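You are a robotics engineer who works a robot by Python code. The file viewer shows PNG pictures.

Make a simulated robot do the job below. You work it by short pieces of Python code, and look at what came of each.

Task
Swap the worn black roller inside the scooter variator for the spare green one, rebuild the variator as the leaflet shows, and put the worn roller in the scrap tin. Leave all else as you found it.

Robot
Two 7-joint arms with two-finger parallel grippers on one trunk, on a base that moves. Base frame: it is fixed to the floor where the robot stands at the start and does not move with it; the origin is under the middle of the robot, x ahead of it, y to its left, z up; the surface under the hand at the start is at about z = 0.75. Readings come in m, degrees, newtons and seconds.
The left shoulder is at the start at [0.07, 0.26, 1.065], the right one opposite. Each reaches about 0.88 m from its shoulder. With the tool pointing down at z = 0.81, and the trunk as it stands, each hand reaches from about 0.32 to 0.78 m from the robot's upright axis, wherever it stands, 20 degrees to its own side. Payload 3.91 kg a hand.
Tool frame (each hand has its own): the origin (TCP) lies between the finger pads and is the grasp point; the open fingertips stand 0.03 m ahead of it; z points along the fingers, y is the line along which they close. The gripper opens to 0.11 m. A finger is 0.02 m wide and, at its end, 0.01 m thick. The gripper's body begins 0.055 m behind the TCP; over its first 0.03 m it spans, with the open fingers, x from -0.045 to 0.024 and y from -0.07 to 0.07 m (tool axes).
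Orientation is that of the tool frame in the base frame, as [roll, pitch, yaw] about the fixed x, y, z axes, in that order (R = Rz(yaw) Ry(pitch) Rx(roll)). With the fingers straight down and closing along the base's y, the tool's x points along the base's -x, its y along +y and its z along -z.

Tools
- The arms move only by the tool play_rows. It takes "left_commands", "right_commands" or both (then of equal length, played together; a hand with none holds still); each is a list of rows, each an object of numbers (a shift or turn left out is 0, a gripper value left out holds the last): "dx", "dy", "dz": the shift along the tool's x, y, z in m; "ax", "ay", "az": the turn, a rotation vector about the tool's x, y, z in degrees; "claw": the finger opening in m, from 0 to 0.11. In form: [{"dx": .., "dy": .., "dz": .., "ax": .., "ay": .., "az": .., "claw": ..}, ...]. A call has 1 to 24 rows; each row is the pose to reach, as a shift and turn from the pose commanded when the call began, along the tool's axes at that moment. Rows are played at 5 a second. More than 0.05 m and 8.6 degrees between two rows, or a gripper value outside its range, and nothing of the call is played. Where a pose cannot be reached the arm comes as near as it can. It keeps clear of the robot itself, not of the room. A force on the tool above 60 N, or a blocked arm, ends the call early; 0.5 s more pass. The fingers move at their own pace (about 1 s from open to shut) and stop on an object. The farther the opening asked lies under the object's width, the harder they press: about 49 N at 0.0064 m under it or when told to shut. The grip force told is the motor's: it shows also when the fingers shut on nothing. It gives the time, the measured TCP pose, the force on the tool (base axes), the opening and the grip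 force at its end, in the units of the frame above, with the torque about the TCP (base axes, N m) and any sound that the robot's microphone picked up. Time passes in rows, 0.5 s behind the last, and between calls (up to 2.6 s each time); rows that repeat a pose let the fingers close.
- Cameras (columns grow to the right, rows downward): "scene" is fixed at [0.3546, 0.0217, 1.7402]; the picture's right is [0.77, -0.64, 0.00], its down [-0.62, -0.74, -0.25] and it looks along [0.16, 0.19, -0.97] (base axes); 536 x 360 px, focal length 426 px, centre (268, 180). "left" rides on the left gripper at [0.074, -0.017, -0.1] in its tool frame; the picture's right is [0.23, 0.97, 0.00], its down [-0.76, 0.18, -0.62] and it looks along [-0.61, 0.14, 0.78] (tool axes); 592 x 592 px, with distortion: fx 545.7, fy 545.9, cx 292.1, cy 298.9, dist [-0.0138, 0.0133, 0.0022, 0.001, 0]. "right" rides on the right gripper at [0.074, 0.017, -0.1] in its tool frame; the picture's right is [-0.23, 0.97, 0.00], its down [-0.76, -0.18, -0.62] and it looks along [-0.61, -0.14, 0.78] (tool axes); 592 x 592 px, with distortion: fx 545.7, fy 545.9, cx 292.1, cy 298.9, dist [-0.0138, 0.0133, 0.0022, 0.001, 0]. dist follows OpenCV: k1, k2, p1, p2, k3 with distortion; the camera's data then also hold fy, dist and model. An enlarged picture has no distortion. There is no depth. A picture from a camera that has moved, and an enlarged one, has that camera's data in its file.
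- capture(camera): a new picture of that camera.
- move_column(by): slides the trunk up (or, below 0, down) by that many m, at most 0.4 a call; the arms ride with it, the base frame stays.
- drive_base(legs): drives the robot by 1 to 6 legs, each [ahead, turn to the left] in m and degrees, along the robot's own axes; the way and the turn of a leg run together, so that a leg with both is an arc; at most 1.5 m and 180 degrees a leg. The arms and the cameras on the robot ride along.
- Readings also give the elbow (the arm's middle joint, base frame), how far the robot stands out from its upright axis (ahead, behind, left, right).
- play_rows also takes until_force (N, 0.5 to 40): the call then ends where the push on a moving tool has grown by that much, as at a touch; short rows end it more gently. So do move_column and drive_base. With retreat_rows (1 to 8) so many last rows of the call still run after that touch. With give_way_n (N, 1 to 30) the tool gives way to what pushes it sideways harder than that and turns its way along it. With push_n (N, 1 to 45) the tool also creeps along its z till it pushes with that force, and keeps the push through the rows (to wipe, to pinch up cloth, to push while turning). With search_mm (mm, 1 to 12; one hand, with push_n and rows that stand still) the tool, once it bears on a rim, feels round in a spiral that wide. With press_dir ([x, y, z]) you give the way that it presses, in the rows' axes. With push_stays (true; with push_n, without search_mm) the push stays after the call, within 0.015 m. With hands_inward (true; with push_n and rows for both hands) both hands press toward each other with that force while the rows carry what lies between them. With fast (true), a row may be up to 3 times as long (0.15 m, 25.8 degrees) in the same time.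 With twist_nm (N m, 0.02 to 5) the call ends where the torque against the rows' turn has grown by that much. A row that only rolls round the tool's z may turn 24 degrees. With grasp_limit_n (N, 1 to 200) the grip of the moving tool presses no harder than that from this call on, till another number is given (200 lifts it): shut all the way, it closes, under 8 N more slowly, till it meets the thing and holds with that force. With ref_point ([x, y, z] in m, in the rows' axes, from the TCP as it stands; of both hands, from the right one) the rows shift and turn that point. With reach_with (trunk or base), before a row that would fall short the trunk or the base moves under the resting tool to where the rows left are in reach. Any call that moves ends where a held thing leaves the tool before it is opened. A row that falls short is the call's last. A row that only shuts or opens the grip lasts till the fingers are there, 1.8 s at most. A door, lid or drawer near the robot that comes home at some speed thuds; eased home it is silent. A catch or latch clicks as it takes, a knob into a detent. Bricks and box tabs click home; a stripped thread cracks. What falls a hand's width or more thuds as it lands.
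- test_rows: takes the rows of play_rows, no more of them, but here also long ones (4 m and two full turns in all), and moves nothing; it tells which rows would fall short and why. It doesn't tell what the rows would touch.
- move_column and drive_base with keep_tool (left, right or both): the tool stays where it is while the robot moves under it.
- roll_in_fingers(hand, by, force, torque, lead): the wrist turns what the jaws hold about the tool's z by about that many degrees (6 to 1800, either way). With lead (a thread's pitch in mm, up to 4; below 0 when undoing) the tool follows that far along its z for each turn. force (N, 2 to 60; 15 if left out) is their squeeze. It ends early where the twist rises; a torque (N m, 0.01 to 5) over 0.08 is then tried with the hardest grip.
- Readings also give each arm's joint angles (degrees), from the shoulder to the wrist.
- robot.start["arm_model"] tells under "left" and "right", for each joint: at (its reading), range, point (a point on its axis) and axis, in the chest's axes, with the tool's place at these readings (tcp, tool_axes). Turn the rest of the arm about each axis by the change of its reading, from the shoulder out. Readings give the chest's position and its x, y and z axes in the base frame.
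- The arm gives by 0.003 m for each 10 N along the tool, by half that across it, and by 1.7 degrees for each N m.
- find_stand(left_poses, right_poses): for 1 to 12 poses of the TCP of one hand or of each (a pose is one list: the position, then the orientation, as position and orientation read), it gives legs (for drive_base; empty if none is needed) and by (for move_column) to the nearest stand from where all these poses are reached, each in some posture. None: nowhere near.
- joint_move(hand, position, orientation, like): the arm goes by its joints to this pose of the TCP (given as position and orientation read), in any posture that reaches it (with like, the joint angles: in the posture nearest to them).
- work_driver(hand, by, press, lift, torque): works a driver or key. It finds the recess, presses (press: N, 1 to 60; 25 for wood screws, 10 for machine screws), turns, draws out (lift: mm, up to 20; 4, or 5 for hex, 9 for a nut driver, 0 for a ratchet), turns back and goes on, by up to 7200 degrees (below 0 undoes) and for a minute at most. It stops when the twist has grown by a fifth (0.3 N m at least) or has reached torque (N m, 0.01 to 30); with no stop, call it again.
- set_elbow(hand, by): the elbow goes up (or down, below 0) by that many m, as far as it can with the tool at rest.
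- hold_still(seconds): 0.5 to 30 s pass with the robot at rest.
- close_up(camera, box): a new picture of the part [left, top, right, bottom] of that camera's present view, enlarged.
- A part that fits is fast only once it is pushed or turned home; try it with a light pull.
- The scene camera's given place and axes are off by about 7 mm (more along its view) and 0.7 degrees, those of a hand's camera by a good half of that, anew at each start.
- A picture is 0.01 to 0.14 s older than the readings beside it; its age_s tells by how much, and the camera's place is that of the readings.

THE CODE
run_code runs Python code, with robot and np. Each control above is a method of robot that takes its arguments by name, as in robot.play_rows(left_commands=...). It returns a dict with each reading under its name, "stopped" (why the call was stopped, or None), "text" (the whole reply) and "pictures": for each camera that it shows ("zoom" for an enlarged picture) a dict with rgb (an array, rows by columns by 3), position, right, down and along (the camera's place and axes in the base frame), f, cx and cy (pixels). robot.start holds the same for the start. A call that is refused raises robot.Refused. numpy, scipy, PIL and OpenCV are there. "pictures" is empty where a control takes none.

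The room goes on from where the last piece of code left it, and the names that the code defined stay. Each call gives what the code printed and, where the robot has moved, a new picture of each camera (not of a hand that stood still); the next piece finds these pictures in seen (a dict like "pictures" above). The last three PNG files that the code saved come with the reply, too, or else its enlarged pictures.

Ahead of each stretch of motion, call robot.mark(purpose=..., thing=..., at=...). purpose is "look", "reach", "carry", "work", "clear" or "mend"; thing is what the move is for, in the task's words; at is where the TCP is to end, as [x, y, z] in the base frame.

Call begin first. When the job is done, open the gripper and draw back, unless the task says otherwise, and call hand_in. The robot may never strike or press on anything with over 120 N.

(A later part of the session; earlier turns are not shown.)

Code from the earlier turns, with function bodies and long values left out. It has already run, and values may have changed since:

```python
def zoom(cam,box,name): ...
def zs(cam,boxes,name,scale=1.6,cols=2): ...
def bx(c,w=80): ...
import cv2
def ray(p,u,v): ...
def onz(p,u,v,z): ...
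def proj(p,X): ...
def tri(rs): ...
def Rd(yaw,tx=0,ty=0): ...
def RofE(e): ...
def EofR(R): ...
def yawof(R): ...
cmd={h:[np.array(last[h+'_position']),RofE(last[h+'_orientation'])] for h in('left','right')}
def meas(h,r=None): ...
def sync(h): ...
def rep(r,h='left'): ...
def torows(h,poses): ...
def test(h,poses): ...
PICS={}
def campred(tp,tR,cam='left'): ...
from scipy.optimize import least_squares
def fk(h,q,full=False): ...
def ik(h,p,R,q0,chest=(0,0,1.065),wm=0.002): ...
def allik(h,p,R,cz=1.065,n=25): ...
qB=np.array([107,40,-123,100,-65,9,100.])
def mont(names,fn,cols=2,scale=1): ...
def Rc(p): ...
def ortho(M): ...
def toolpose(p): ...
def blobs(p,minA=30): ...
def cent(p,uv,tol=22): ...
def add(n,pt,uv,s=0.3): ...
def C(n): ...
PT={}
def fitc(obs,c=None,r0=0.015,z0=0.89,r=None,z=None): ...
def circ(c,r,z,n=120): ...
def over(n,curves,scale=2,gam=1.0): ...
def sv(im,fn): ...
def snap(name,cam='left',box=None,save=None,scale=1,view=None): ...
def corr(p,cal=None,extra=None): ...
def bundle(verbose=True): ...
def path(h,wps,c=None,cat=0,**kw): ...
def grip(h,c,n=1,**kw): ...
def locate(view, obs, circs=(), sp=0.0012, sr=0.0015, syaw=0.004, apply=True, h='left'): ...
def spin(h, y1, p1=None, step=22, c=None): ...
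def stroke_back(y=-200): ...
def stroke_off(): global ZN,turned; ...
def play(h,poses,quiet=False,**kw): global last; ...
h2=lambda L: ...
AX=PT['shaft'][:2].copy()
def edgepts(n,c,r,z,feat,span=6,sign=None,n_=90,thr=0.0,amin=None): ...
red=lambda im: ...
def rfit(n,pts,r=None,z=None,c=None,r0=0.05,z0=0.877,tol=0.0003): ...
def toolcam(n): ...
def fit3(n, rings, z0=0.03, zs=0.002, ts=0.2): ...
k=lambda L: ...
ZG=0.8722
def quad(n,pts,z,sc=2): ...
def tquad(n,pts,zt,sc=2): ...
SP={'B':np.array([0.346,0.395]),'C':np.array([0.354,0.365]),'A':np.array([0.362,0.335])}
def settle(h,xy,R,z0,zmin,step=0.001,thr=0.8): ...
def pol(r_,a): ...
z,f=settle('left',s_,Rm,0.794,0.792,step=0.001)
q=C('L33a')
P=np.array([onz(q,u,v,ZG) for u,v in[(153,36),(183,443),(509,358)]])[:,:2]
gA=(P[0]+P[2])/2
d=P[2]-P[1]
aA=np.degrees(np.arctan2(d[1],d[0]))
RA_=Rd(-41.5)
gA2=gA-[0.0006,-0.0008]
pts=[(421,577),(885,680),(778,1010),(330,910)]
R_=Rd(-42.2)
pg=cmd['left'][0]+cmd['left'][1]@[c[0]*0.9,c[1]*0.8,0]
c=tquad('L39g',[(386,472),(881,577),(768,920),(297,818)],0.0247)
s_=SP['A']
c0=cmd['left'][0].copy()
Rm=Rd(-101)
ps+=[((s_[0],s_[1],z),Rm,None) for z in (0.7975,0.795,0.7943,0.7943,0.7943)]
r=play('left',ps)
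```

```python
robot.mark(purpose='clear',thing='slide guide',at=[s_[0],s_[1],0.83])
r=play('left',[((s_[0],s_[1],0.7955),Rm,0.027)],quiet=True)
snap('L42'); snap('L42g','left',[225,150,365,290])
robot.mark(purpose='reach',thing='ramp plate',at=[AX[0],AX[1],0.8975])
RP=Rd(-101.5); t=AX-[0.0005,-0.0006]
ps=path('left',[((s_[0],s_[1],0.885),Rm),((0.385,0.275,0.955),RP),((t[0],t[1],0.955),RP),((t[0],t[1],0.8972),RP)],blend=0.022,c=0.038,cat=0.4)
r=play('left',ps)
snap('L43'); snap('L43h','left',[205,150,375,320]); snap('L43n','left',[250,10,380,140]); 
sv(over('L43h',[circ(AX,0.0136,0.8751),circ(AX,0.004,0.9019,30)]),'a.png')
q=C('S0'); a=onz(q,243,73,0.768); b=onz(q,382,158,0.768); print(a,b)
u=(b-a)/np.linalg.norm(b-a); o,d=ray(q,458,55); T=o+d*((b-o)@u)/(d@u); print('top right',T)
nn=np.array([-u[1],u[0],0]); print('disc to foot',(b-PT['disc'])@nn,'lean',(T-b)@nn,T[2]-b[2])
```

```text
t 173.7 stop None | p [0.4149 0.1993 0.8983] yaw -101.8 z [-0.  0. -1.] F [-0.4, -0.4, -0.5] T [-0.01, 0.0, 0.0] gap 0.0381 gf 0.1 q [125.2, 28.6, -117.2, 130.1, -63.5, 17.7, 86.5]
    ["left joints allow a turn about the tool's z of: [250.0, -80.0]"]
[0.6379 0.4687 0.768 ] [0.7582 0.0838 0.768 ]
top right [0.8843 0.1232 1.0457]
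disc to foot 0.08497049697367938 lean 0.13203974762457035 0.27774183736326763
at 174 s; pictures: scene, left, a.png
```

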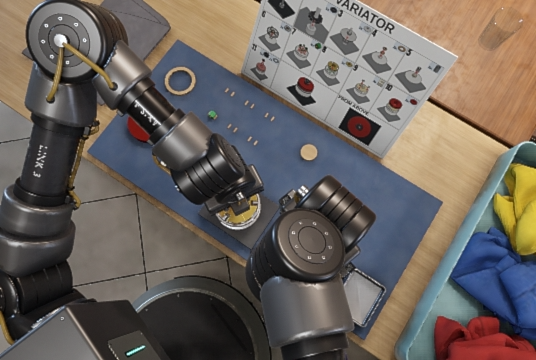

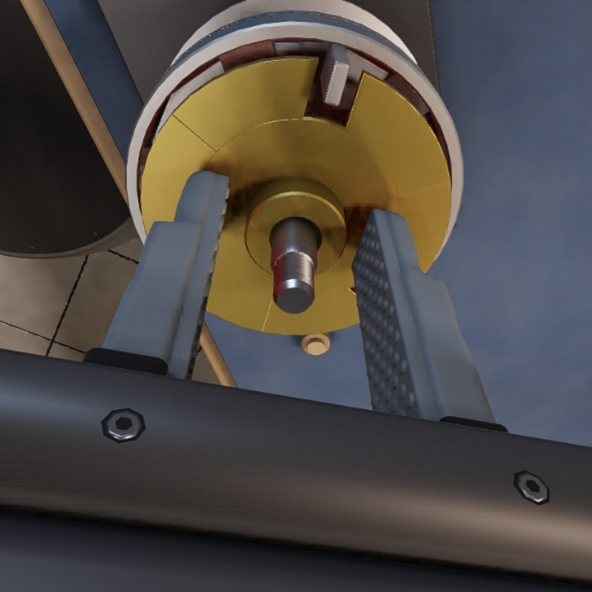

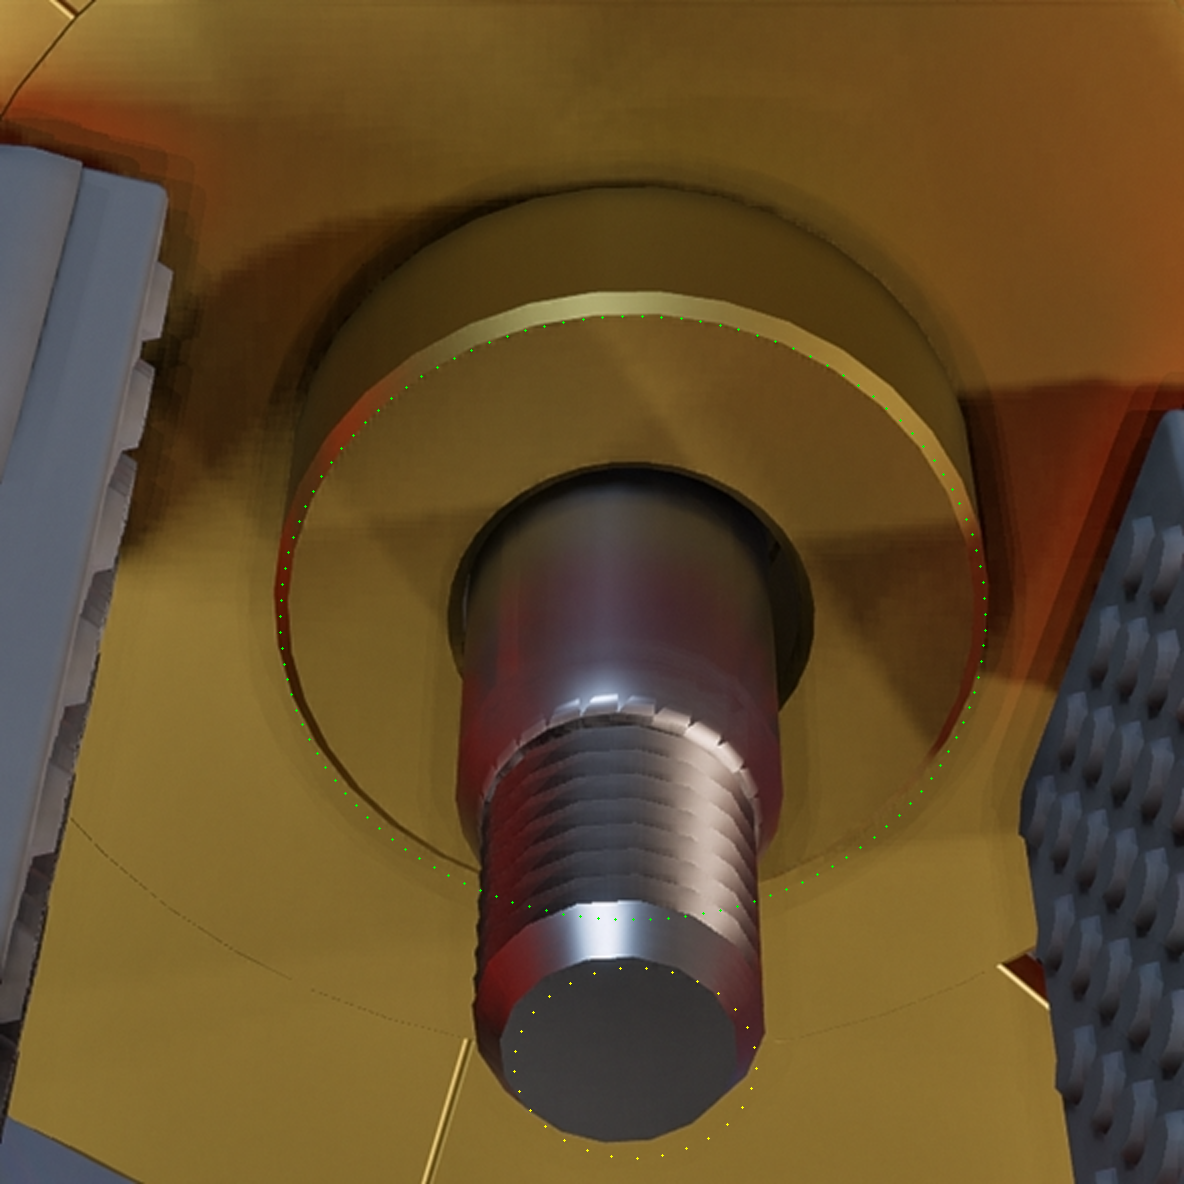

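```python
pp=cmd['left'][0].copy()
r=play('left',[(pp,RP,0.023)]*3); print(r['left_mean force'])
snap('L44'); snap('L44h','left',[205,150,375,320]); snap('L44n','left',[250,10,380,140])
DS=PT['disc'][:2]
robot.mark(purpose='carry',thing='ramp plate',at=[DS[0],DS[1],0.805])
r=play('left',[(pp+[0,0,d],RP,None) for d in (0.001,0.003,0.006,0.010,0.014,0.016,0.016,0.016)]); print(r['left_mean force'])
snap('L45'); snap('L45h','left',[205,150,375,320]); snap('L45n','left',[250,10,380,140]); mont(['L43n','L44n','L45n'],'a.png',cols=3)
snap('R45','right'); 
```

```text
t 175.1 stop None | p [0.4149 0.1992 0.898 ] yaw -101.8 z [ 0.0017 -0.0004 -1.    ] F [1.9, 1.5, 0.7] T [0.08, -0.05, 0.02] gap 0.0258 gf 19.6 q [125.1, 28.5, -117.2, 130.1, -63.5, 17.6, 86.6]
    ["left joints allow a turn about the tool's z of: [250.0, -80.0]"]
[0.9, 0.13, 0.15]
t 176.8 stop None | p [0.4146 0.1979 0.9136] yaw -101.8 z [-0.0004 -0.0017 -1.    ] F [0.4, -0.2, -0.7] T [-0.02, -0.02, -0.02] gap 0.0258 gf 19.0 q [126.9, 28.9, -116.2, 129.8, -64.2, 20.1, 86.3]
    ["left joints allow a turn about the tool's z of: [250.0, -80.0]"]
[0.42, 0.05, -0.46]
at 177 s; pictures: scene, left, a.png
```

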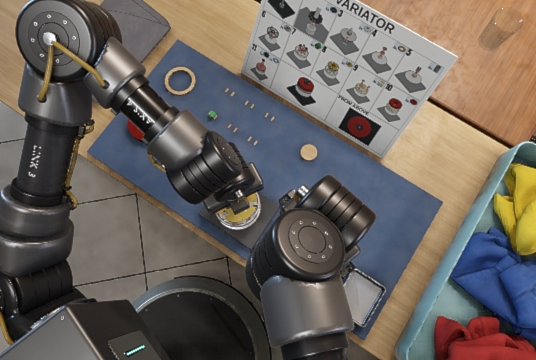

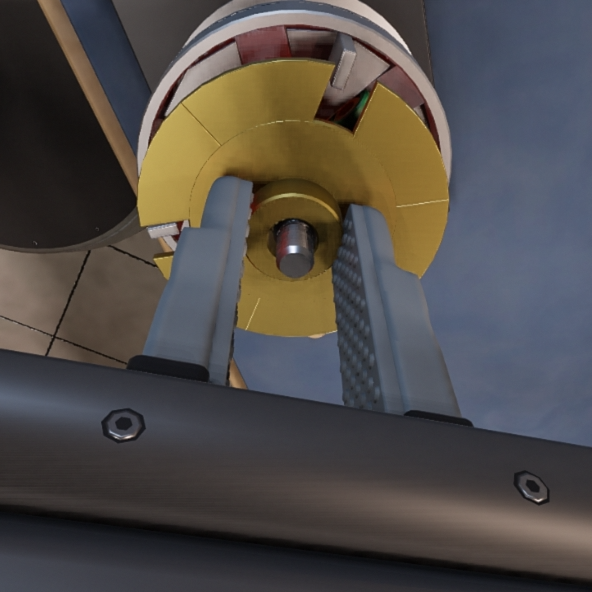

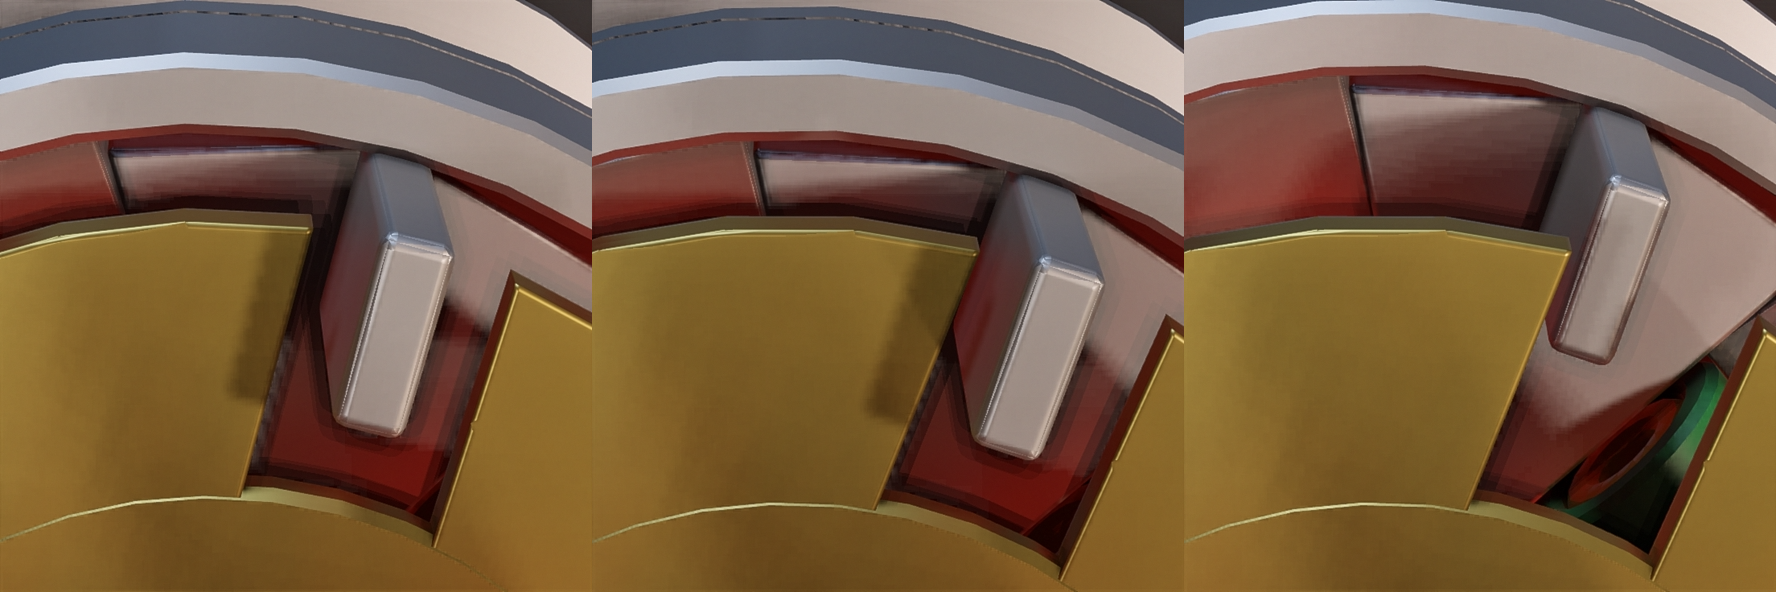

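```python
ps=[(pp+[0,0,d],RP,None) for d in (0.020,0.028,0.038)]
c0=cmd['left'][0].copy(); cmd['left'][0]=pp+[0,0,0.038]
ps+=path('left',[(pp+[0,0,0.078],RP),((0.52,0.215,0.97),RP),((DS[0],DS[1],0.90),RP),((DS[0],DS[1],0.826),RP)],blend=0.02); cmd['left'][0]=c0
print(np.array([p[0] for p in ps])); test('left',ps)
r=play('left',ps)
snap('S46z','scene',bx((236,203),80),save='a.png',scale=2.5); snap('L46')
```

```text
[[0.4141 0.1985 0.9172]
 [0.4141 0.1985 0.9252]
 [0.4141 0.1985 0.9352]
 [0.4141 0.1985 0.9432]
 [0.4159 0.1987 0.9654]
 [0.4379 0.2022 0.974 ]
 [0.4696 0.2071 0.9725]
 [0.5012 0.2121 0.9709]
 [0.531  0.2139 0.9628]
 [0.5581 0.2115 0.946 ]
 [0.5852 0.209  0.929 ]
 [0.6123 0.2066 0.912 ]
 [0.6302 0.2049 0.8898]
 [0.6314 0.2048 0.8582]
 [0.6314 0.2048 0.8341]
 [0.6314 0.2048 0.826 ]]
every row is in reach
t 180.5 stop None | p [0.6324 0.2045 0.8266] yaw -101.8 z [ 0.0014 -0.0021 -1.    ] F [0.4, 0.1, -0.9] T [0.02, 0.01, 0.0] gap 0.0258 gf 19.4 q [108.4, 13.7, -127.3, 72.2, -63.5, 26.7, 47.1]
    ["left joints allow a turn about the tool's z of: [230.0, -130.0]"]
at 181 s; pictures: scene, left, a.png
```

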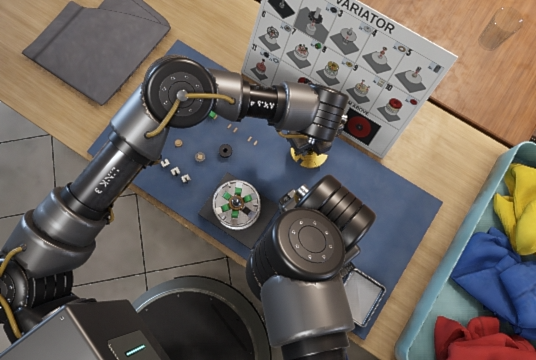

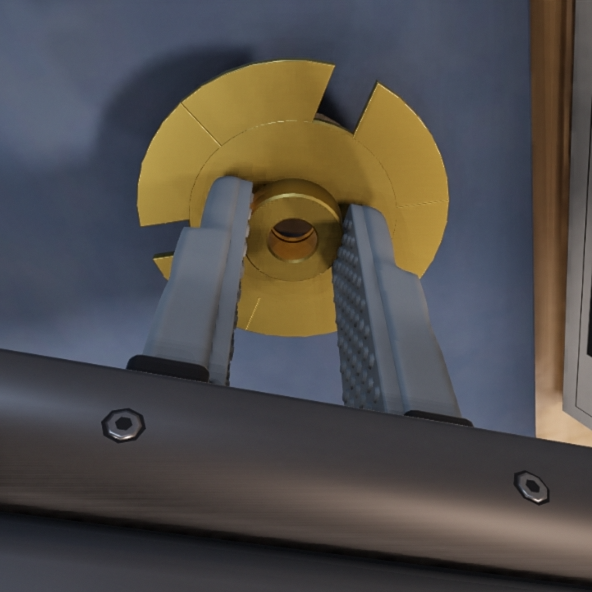

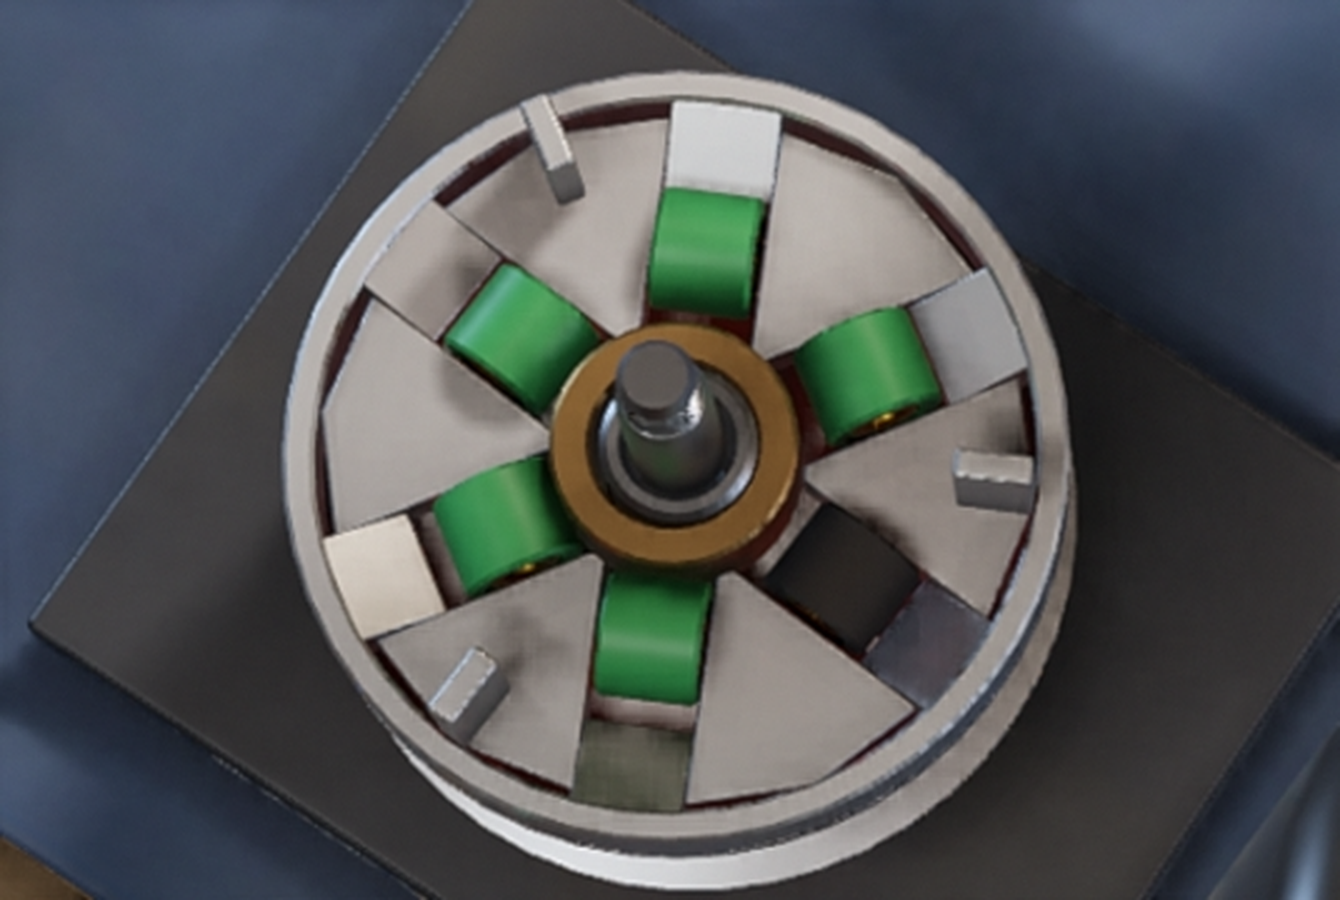

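```python
r=play('left',[((DS[0],DS[1],z),RP,None) for z in (0.823,0.819,0.815,0.812,0.809,0.807,0.8055,0.8045,0.8045,0.8045)],until_force=4); print(r.get('left_mean force'))
snap('S47z','scene',bx((243,208),45),save='a.png',scale=2.5)
```

```text
t 182.7 stop None | p [0.6319 0.2038 0.8055] yaw -101.8 z [-0.0004 -0.0017 -1.    ] F [-0.5, -0.1, -0.5] T [0.04, -0.02, -0.04] gap 0.0258 gf 19.1 q [105.3, 14.0, -125.3, 70.8, -64.4, 24.2, 45.9]
    ["left joints allow a turn about the tool's z of: [230.0, -130.0]"]
[-0.04, 0.03, -0.55]
at 183 s; pictures: scene, left, a.png
```

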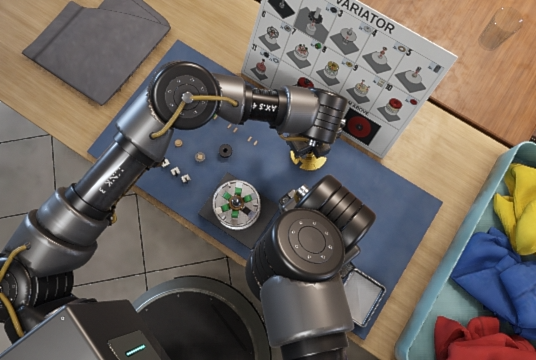

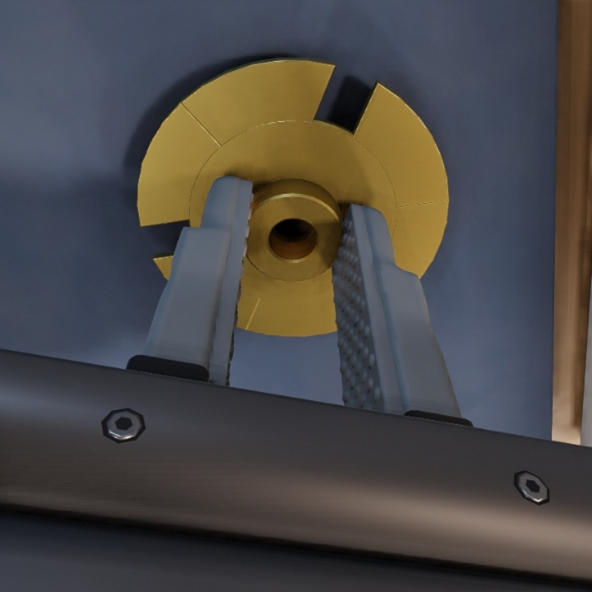

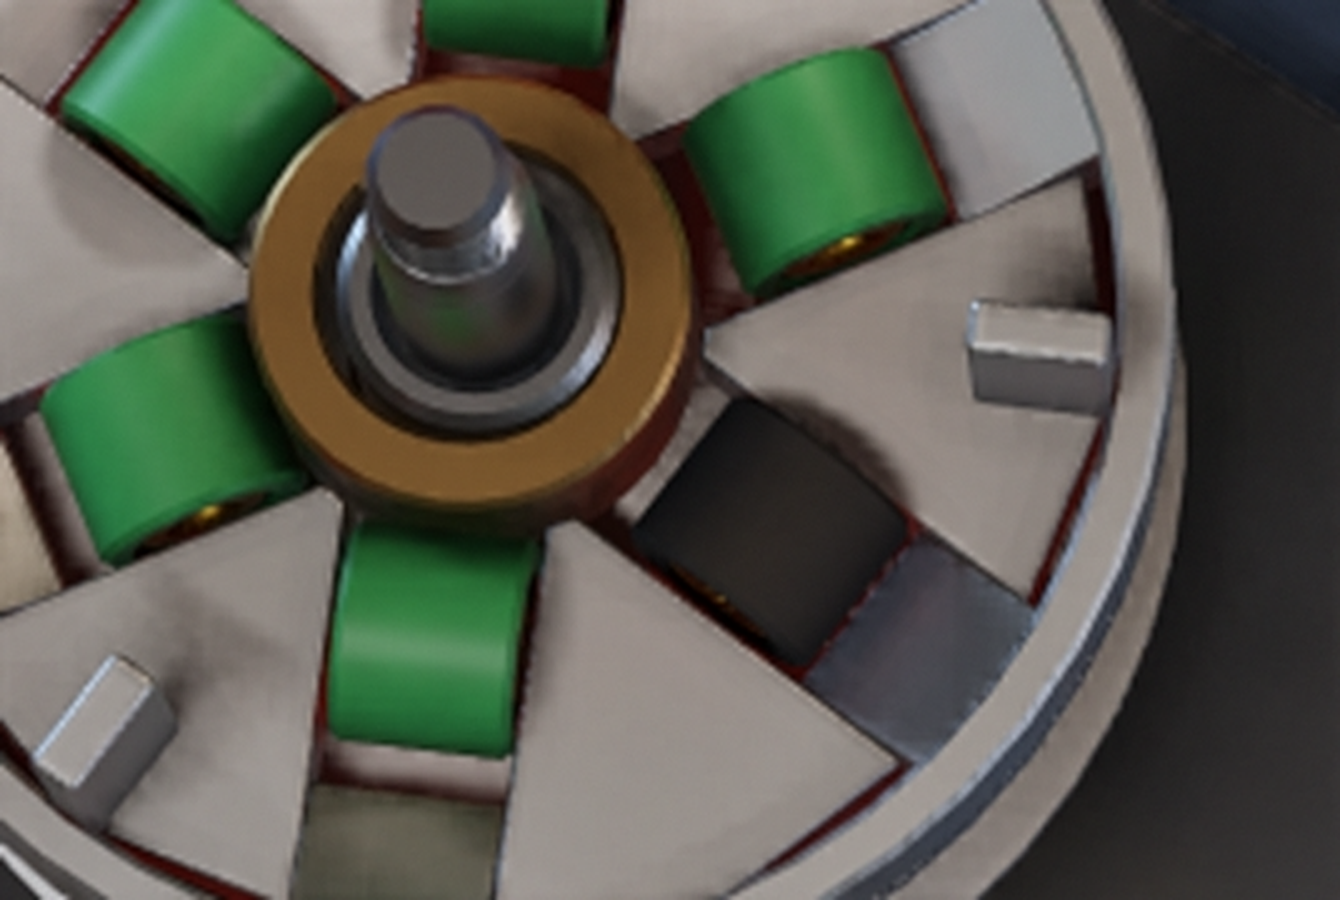

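```python
z,f=settle('left',DS,RP,0.8033,0.800,step=0.001,thr=0.3)
ZPL=z
robot.mark(purpose='clear',thing='ramp plate',at=[DS[0],DS[1],0.84])
r=play('left',[((DS[0],DS[1],z+0.0003),RP,0.038)],quiet=True)
snap('L48'); snap('L48h','left',[205,150,375,320]); snap('L48n','left',[250,10,380,140])
q=C('S47z')
def pl(P): d=P[:2]-AX; return round(1000*np.hypot(*d),1),round(np.degrees(np.arctan2(d[1],d[0])),1)
for z in(0.855,0.858,0.861):
    print(z,'hub',fitc({'S47z':[(u/2.5,v/2.5) for u,v in[(251,290),(690,290),(470,78),(470,503),(320,445),(625,440)]]},z=z))
    print('   bush',fitc({'S47z':[(u/2.5,v/2.5) for u,v in[(337,295),(621,295),(480,430),(560,180)]]},z=z))
for z in (0.848,0.851,0.854):
    print(z,'wedge tips',[pl(onz(q,u/2.5,v/2.5,z)) for u,v in[(700,345),(562,518),(338,488),(620,140),(245,283)]],'wedge outer',[pl(onz(q,u/2.5,v/2.5,z)) for u,v in[(1028,600),(900,765),(1082,178)]])
    print('   black',[pl(onz(q,u/2.5,v/2.5,z)) for u,v in[(738,397),(632,533),(797,668),(908,526),(769,531)]])
print('post',[pl(onz(q,u/2.5,v/2.5,0.8715)) for u,v in[(972,301),(968,345),(1107,313),(1104,362)]])
```

```text
z 0.8033 [0.28, 1.22, 2.95]
0.855 hub (array([0.4147, 0.1992]), 0.0155, 0.855, 'rms mm 0.10')
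   bush (array([0.415 , 0.1987]), 0.01, 0.855, 'rms mm 0.09')
0.858 hub (array([0.4145, 0.1986]), 0.0154, 0.858, 'rms mm 0.10')
   bush (array([0.4148, 0.1981]), 0.01, 0.858, 'rms mm 0.09')
0.861 hub (array([0.4143, 0.198 ]), 0.0154, 0.861, 'rms mm 0.10')
   bush (array([0.4146, 0.1975]), 0.0099, 0.861, 'rms mm 0.08')
0.848 wedge tips [(np.float64(15.3), np.float64(-44.7)), (np.float64(15.1), np.float64(-107.5)), (np.float64(15.9), np.float64(-170.3)), (np.float64(16.3), np.float64(16.6)), (np.float64(17.7), np.float64(131.4))] wedge outer [(np.float64(43.7), np.float64(-66.2)), (np.float64(43.6), np.float64(-85.8)), (np.float64(43.8), np.float64(-24.8))]
   black [(np.float64(18.7), np.float64(-55.4)), (np.float64(18.5), np.float64(-94.2)), (np.float64(33.5), np.float64(-86.9)), (np.float64(33.6), np.float64(-64.8)), (np.float64(25.3), np.float64(-75.4))]
0.851 wedge tips [(np.float64(15.5), np.float64(-46.8)), (np.float64(15.7), np.float64(-107.6)), (np.float64(16.1), np.float64(-168.3)), (np.float64(15.9), np.float64(14.7)), (np.float64(17.4), np.float64(133.2))] wedge outer [(np.float64(44.0), np.float64(-66.8)), (np.float64(44.1), np.float64(-86.2)), (np.float64(43.7), np.float64(-25.6))]
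   black [(np.float64(19.1), np.float64(-56.9)), (np.float64(19.0), np.float64(-94.6)), (np.float64(34.0), np.float64(-87.3)), (np.float64(33.9), np.float64(-65.6)), (np.float64(25.7), np.float64(-76.2))]
0.854 wedge tips [(np.float64(15.8), np.float64(-48.8)), (np.float64(16.3), np.float64(-107.6)), (np.float64(16.4), np.float64(-166.4)), (np.float64(15.5), np.float64(12.8)), (np.float64(17.0), np.float64(135.1))] wedge outer [(np.float64(44.3), np.float64(-67.3)), (np.float64(44.5), np.float64(-86.5)), (np.float64(43.6), np.float64(-26.5))]
   black [(np.float64(19.4), np.float64(-58.4)), (np.float64(19.6), np.float64(-95.1)), (np.float64(34.5), np.float64(-87.7)), (np.float64(34.3), np.float64(-66.3)), (np.float64(26.2), np.float64(-77.0))]
post [(np.float64(35.6), np.float64(-43.8)), (np.float64(35.7), np.float64(-48.8)), (np.float64(45.0), np.float64(-43.8)), (np.float64(45.3), np.float64(-48.2))]
at 184 s; pictures: scene, left, 275_zoom.png, 276_zoom.png
```

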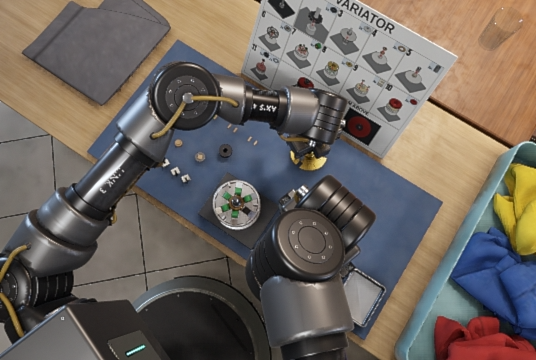

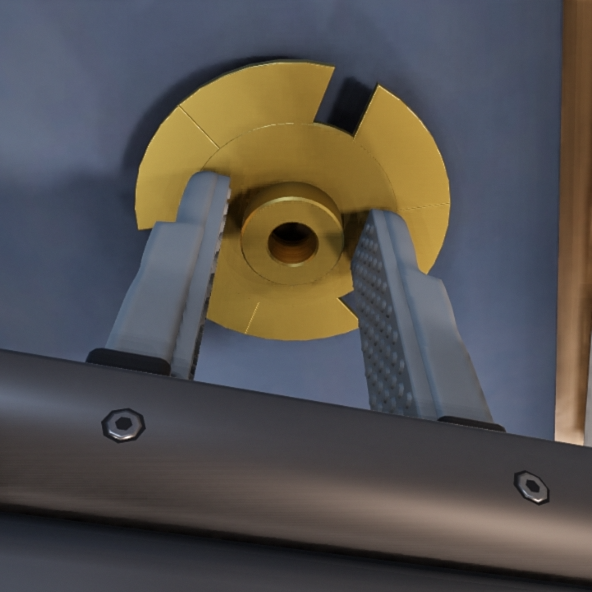

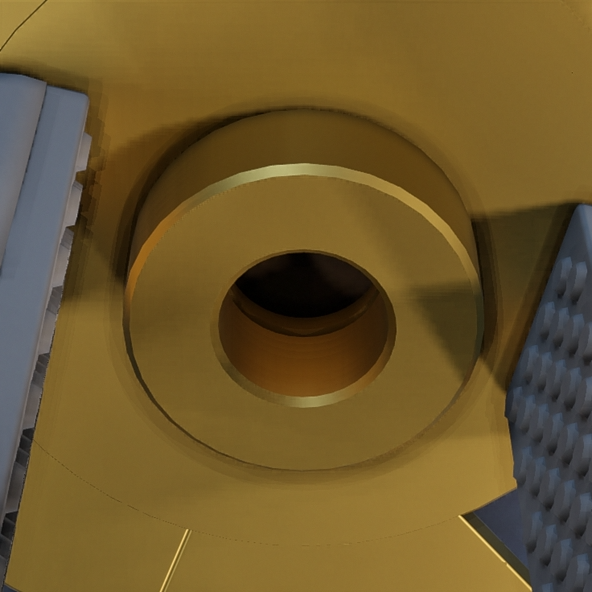

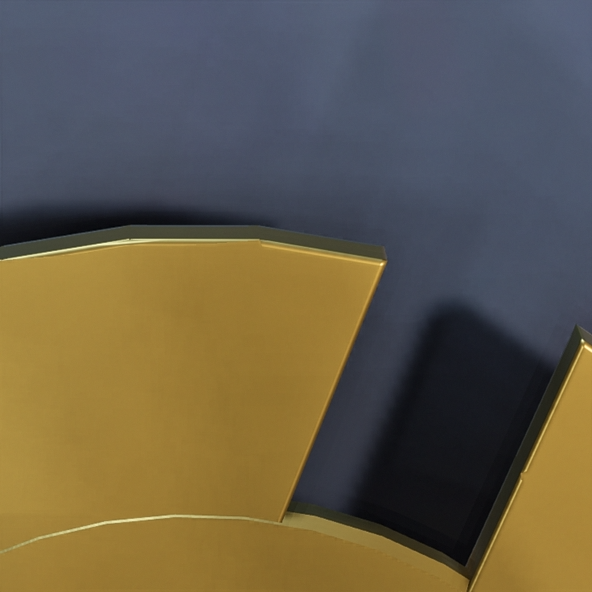

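```python
def onx(q,u,v,x0): o,d=ray(q,u,v); return o+d*(x0-o[0])/d[0]
q=toolcam('L31'); g=PICS['L31']['gap']; print(g)
im=PICS['L31']['rgb']; sv(cv2.resize(im[160:400,150:450],None,fx=4,fy=4,interpolation=cv2.INTER_CUBIC),'a.png')
# rectified view of the near side face of the fingers (plane x=+0.0098)
def rect(n,x0,s=20):
    q=toolcam(n); ys=np.arange(-0.03,0.03,0.001/s); zs=np.arange(-0.008,0.036,0.001/s)
    Y,Z=np.meshgrid(ys,zs); uv=proj(q,np.c_[np.full(Y.size,x0),Y.ravel(),Z.ravel()]).reshape(*Y.shape,2).astype(np.float32)
    im=cv2.remap(PICS[n]['rgb'],uv[...,0],uv[...,1],cv2.INTER_CUBIC); im=(255*(im/255.)**0.7).astype(np.uint8)
    for y in range(-30,30,5): cv2.line(im,((y+30)*s,0),((y+30)*s,im.shape[0]),(0,255,0),1); cv2.putText(im,str(y),((y+30)*s+2,12),0,0.45,(255,255,0))
    for z in range(-5,36,5): cv2.line(im,(0,(z+8)*s),(im.shape[1],(z+8)*s),(0,255,0),1); cv2.putText(im,str(z),(2,(z+8)*s-2),0,0.45,(255,255,0))
    return im
sv(rect('L35',0.0098),'b.png')
```

```text
0.0154
at 184 s; pictures: a.png, b.png
```

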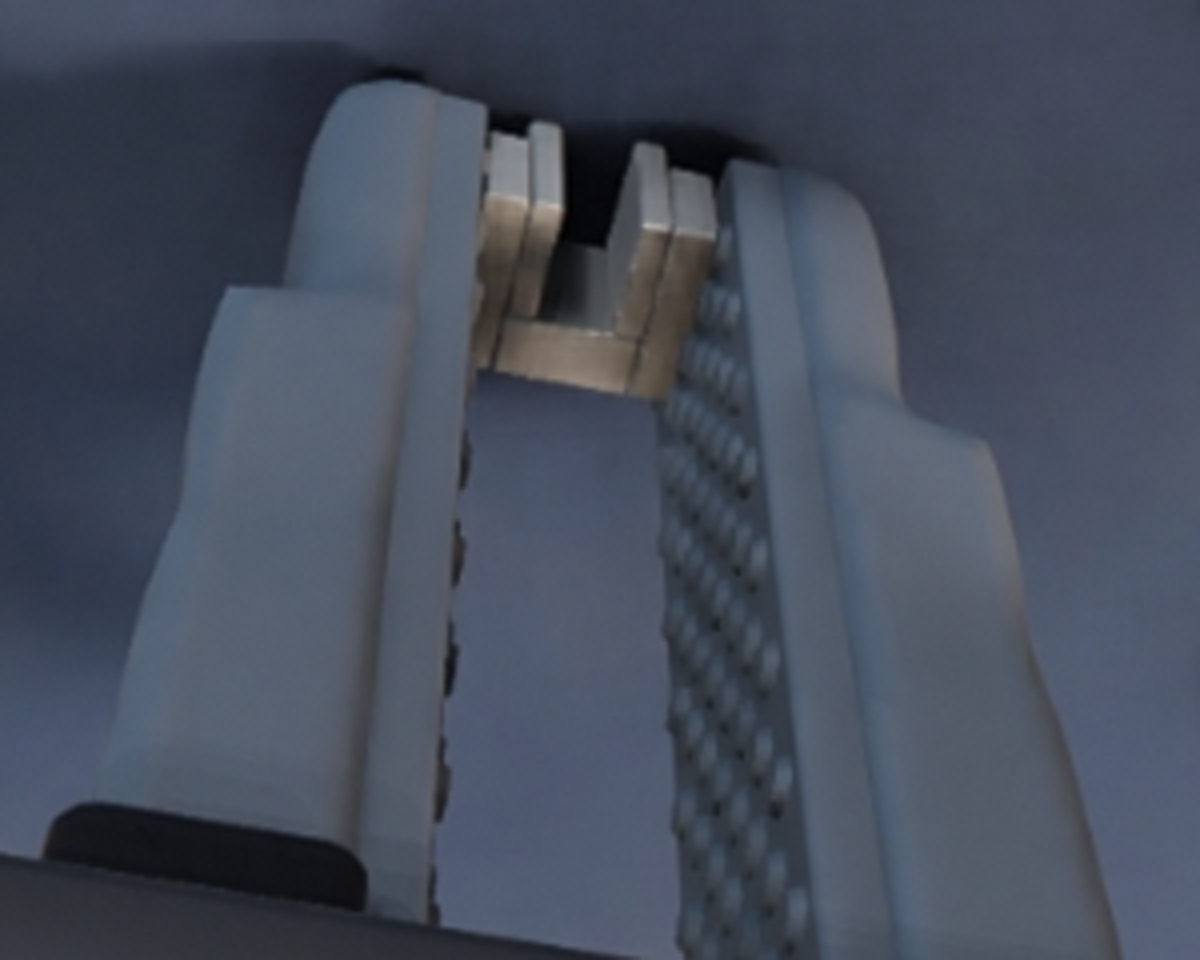

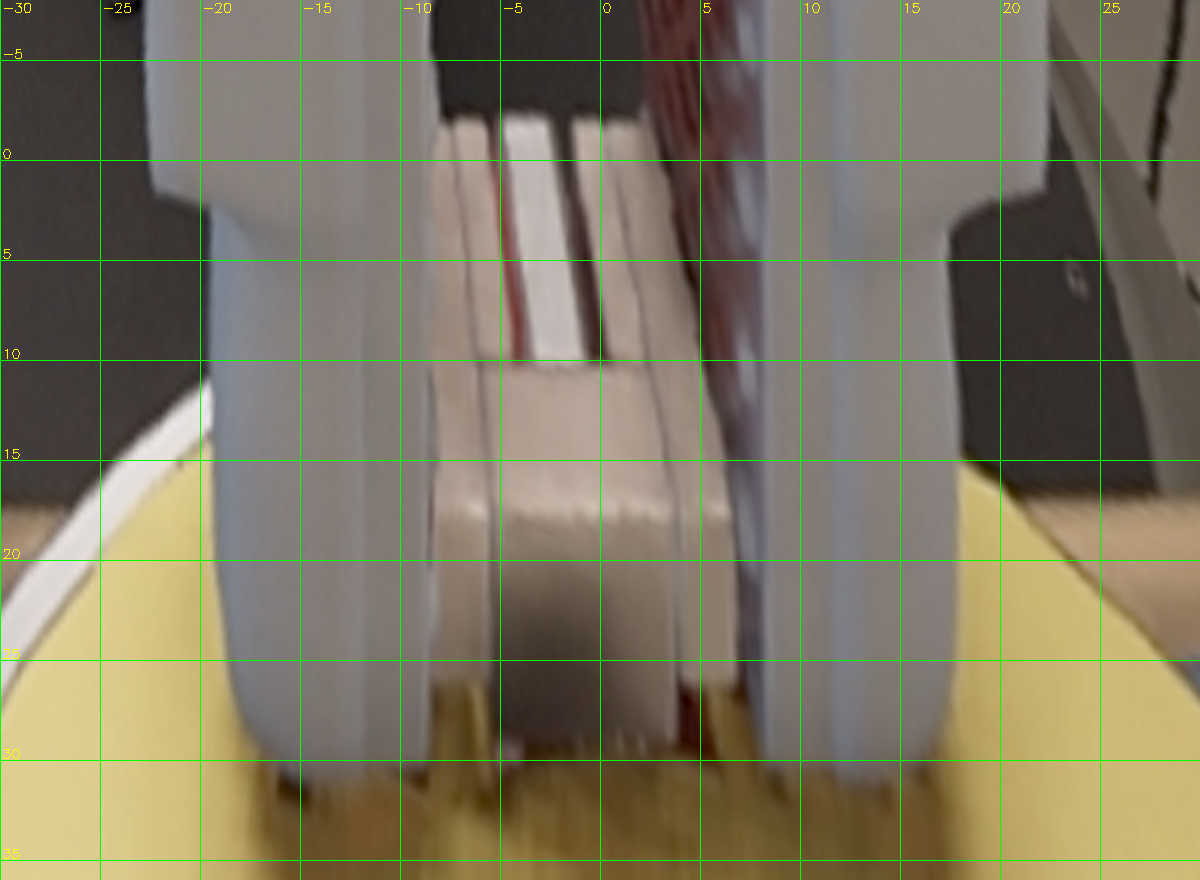

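```python
gW=pol(0.025,-76.2)
robot.mark(purpose='reach',thing='worn black roller',at=[gW[0],gW[1],0.885])
tp=np.array([0.462,0.20,0.945]); Rv=Rd(-90)
print(proj(campred(tp,Rv),[[gW[0],gW[1],0.858],[AX[0],AX[1],0.902],list(pol(0.04,-46))+[0.872]]))
tp=np.array([0.455,0.185,0.945]); Rv=Rd(-95)
print(proj(campred(tp,Rv),[[gW[0],gW[1],0.858],[AX[0],AX[1],0.902],list(pol(0.04,-46))+[0.872]]))
tp=np.array([0.462,0.180,0.95]); Rv=Rd(-90)
print(proj(campred(tp,Rv),[[gW[0],gW[1],0.858],[AX[0],AX[1],0.902],list(pol(0.04,-46))+[0.872]]))
ps=path('left',[((DS[0],DS[1],0.87),RP),((0.54,0.19,0.95),Rd(-95)),(tp,Rv)],blend=0.025,c=0.016,cat=0.4)
r=play('left',ps)
snap('L49'); snap('L49v','left',[80,0,300,220],save='a.png',scale=2)
```

```text
[[166.9741 181.8922]
 [126.0577 171.9386]
 [218.9303 222.4591]]
[[192.3642 157.0743]
 [150.3835 138.8135]
 [248.4997 193.68  ]]
[[174.4912 126.3172]
 [133.8867  96.9167]
 [228.8294 167.0166]]
t 186.8 stop None | p [0.461  0.18   0.9515] yaw -90.4 z [ 0.0052 -0.     -1.    ] F [0.2, 0.5, -0.1] T [0.02, 0.02, 0.03] gap 0.0159 gf 0.1 q [127.5, 25.4, -113.3, 117.0, -69.2, 26.8, 89.1]
    ["left joints allow a turn about the tool's z of: [260.0, -80.0]"]
at 187 s; pictures: scene, left, a.png
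```

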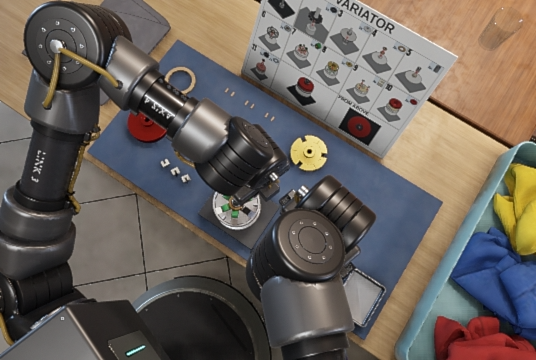

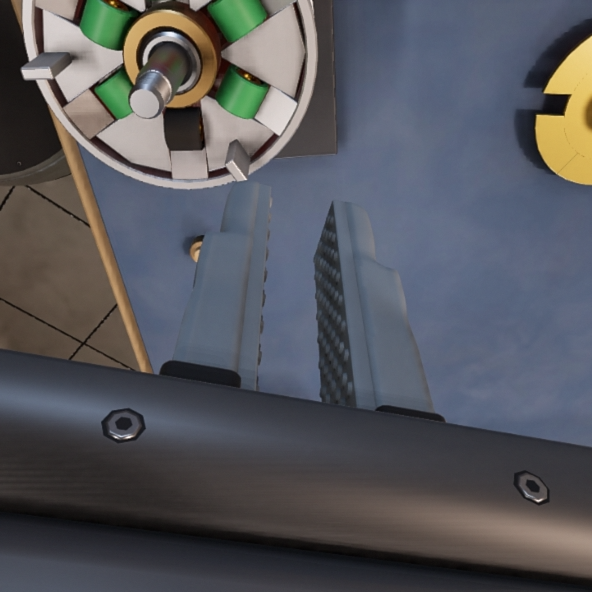

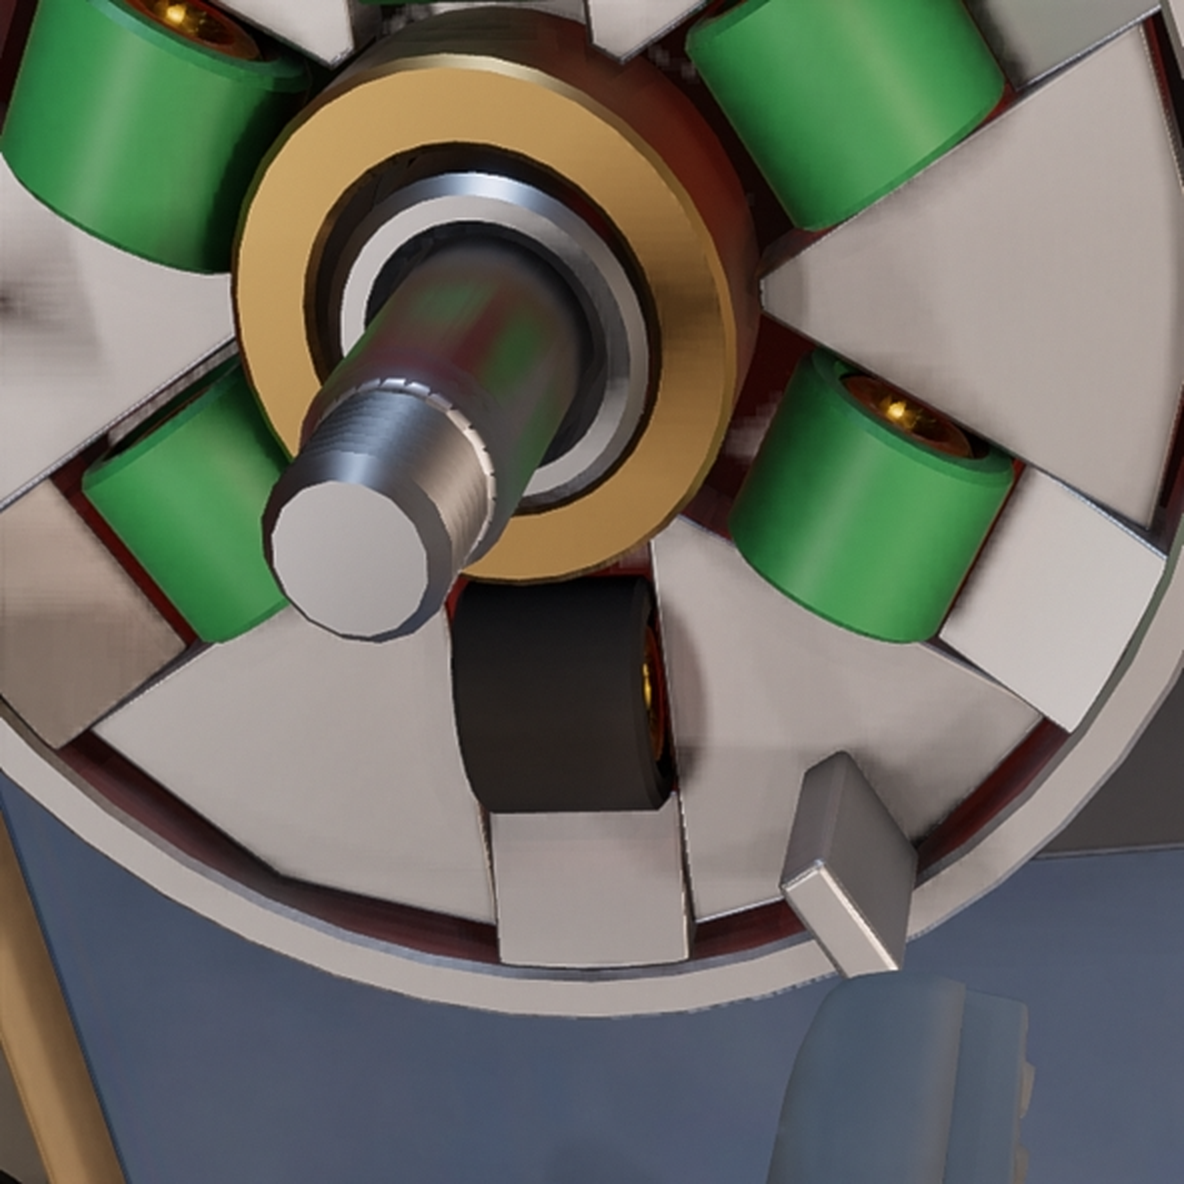

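```python
x=locate('L49',[('L49v',PT['shaft'],(350/2,560/2))],sp=0.0008,sr=0.001,syaw=0.002,apply=False)
def T2(a,b_,na='L49v',nb='S47z',sa=2,sb=2.5):
    P,e=tri([ray(C(na),a[0]/sa,a[1]/sa),ray(C(nb),b_[0]/sb,b_[1]/sb)]); return P,pl(P),round(e[0]*1000,2)
for nm,a,b_ in [('w1',(695,922),(1028,600)),('w2',(494,921),(900,765)),('w3',(1040,715),(1082,178)),('tip',(761,290),(620,140)),('post in near',(781,887),(968,345)),('post in far',(820,862),(972,301)),('shaft',(350,560),(439,171)),('brass',(897,410),(848,240))]:
    P,pp_,e=T2(a,b_); print(nm,P,float(pp_[0]),float(pp_[1]),e)
s25=lambda L:[(u/2.5,v/2.5) for u,v in L]
print('hub',fitc({'L49v':h2([(238,300),(470,70),(723,330),(520,578),(650,530),(300,130),(650,150)]),'S47z':s25([(256,290),(685,290),(470,82),(470,500),(322,442),(622,438)])},r0=0.015,z0=0.86))
print('bush',fitc({'L49v':h2([(341,320),(470,196),(627,360),(560,485),(590,245)])},c=AX,r0=0.009,z0=0.86))
print('rim',fitc({'L49v':h2([(590,1018),(300,965),(50,825),(900,942),(1150,740)]),'S46z':s25([(283,470),(680,71),(1070,460),(400,180),(950,175)])},r0=0.05,z0=0.856))
# rollers: cylinder fit from silhouettes
def cyl(lines,a0,r0=0.0075):
    def f(x):
        rho,z,rr=x; ax=np.array([-np.sin(np.radians(a0)),np.cos(np.radians(a0)),0]); c=np.r_[pol(rho,a0),z]; res=[]
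        for n,u,v in lines:
            o,d=ray(C(n),u,v); m=np.cross(d,ax); m/=np.linalg.norm(m); res.append(abs((c-o)@m)-rr)
        return res
    s=least_squares(f,[0.025,0.852,r0],x_scale=0.001); print(a0,s.x,np.round(s.fun,5)); return s.x
cyl([('L49v',560/2,812/2),('L49v',590/2,577/2),('S47z',685/2.5,465/2.5),('S47z',852/2.5,597/2.5)],-76.2)
cyl([('L49v',770/2,430/2),('L49v',980/2,555/2),('S47z',715/2.5,210/2.5),('S47z',915/2.5,130/2.5)],-16.2)
```

```text
locate L49 [-0.88  0.63 -0.07  0.05  0.06 -0.09] sd [0.18 0.31 0.74 1.   1.   1.99] cost 0.9 -> [0.4611 0.1806 0.9499]
w1 [0.4319 0.1574 0.851 ] 44.0 -66.8 0.02
w2 [0.4174 0.1539 0.8509] 44.0 -86.3 0.12
w3 [0.4538 0.1789 0.8512] 43.5 -25.8 0.21
tip [0.4299 0.2021 0.8502] 15.9 15.4 0.11
post in near [0.4382 0.171  0.8711] 35.7 -48.6 0.04
post in far [0.4404 0.1733 0.871 ] 35.6 -43.5 0.07
shaft [0.4147 0.1976 0.9015] 0.2 -63.3 0.17
brass [0.4399 0.1903 0.8281] 26.4 -16.7 0.42
hub (array([0.4142, 0.1981]), 0.0151, 0.8604, 'rms mm 0.19')
bush (array([0.4146, 0.1979]), 0.0089, 0.8621, 'rms mm 0.23')
rim (array([0.414 , 0.1983]), 0.0499, 0.8554, 'rms mm 0.34')
-76.2 [0.0258 0.852  0.0077] [ 0.0002  0.0002 -0.0002 -0.0002]
-16.2 [0.0255 0.8557 0.0077] [ 0.0002  0.     -0.0002 -0.    ]
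at 187 s; pictures: none, as the robot has not moved
```

```python
SC=np.array([0.4142,0.1981]); aP=-76.1
er=np.array([np.cos(np.radians(aP)),np.sin(np.radians(aP)),0]); et=np.array([-er[1],er[0],0]); ez=np.array([0,0,1.])
def lean_pose(rho,tau,zc,th):
    # outer tip corner (tool x=-0.01,z=0.0316) at (rho,tau,zc); camera on the inner side
    t=np.radians(th); zt=-(ez*np.cos(t)+er*np.sin(t)); xt=-er*np.cos(t)+ez*np.sin(t); R=np.array([xt,np.cross(zt,xt),zt]).T
    return np.r_[SC,0]+er*rho+et*tau+ez*zc-R@[-0.01,0,0.0316],R
pW,RW=lean_pose(0.0247,0,0.8567,26.5); print(pW,EofR(RW))
print('left',ik('left',pW,RW,qB)); print('right',ik('right',pW,RW,np.array([120,-10,-110,80,-60,30,-95.])))
print('right hi',ik('right',pW+[0,0,0.06],RW,np.array([120,-10,-110,80,-60,30,-95.])))
test('right',[((0.44,0.09,1.02),lean_pose(0,0,0,15)[1],None),(pW+[0,0,0.06],RW,None),(pW,RW,None)])
print(PT['N3'],PT['N4'],PT['N5'],PT['N6'],PT['F1'],PT['F3'])
GC=(PT['N3']+PT['N4'])/2+(PT['F1']+PT['F2']-PT['F3']-PT['F4'])/2; print(GC)
d=PT['F1']-PT['F6']; print(np.degrees(np.arctan2(d[1],d[0]))-90)
def rollerc(c,a,L=0.013,r_=0.008):
    ax=np.array([np.cos(np.radians(a)),np.sin(np.radians(a)),0]); n_=np.cross(ez,ax); t=np.linspace(0,2*np.pi,50)[:,None]
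    return [c+ax*s*L/2+r_*(np.cos(t)*n_+np.sin(t)*ez) for s in(-1,1)]
gc=np.r_[GC[:2],0.7696]
sv(np.hstack([over('L0a',rollerc(gc,17.2),1),over('L1g',rollerc(gc,17.2),1)]),'a.png')
rr=lambda a,rho=0.0258: rollerc(np.r_[SC+rho*np.array([np.cos(np.radians(a)),np.sin(np.radians(a))]),0.852],a+90)
sv(over('L49v',rr(aP)+rr(aP+60)+rr(aP-60)),'b.png')
```

```text
[0.4214 0.1691 0.8894] [180.  -26.5 103.9]
left (array([ 127.13  ,    0.5449, -128.112 ,  116.0473,  -67.5787,   32.2981,
        113.4155]), np.float64(7.850773049967581e-07), np.float64(16.421267543485996))
right (array([105.1243,  -7.0762, -97.6754,  92.4336, -52.3775,  14.8529,
       -87.0022]), np.float64(1.701047820685107e-06), np.float64(15.923811352245352))
right hi (array([113.1111,  -6.541 , -96.6146,  91.8148, -51.1396,  22.3038,
       -83.6788]), np.float64(1.6292697940626433e-06), np.float64(16.458986888404894))
right hand would fall short: row 1, 2, 3 (row 1: the arm would meet the other arm; short by 0.026 m and 21.0 degrees; the last pose is in reach with the trunk moved by 0.05 m; with reach_with the robot looks for a place from which the rows are in reach)
[0.5246 0.3785 0.7644] [0.5299 0.3618 0.7644] [0.5423 0.3215 0.7644] [0.5476 0.3047 0.7644] [0.5779 0.4581 0.7644] [0.5957 0.401  0.7644]
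[0.5094 0.4272 0.7644]
17.391500726878206
at 187 s; pictures: scene, a.png, b.png
```

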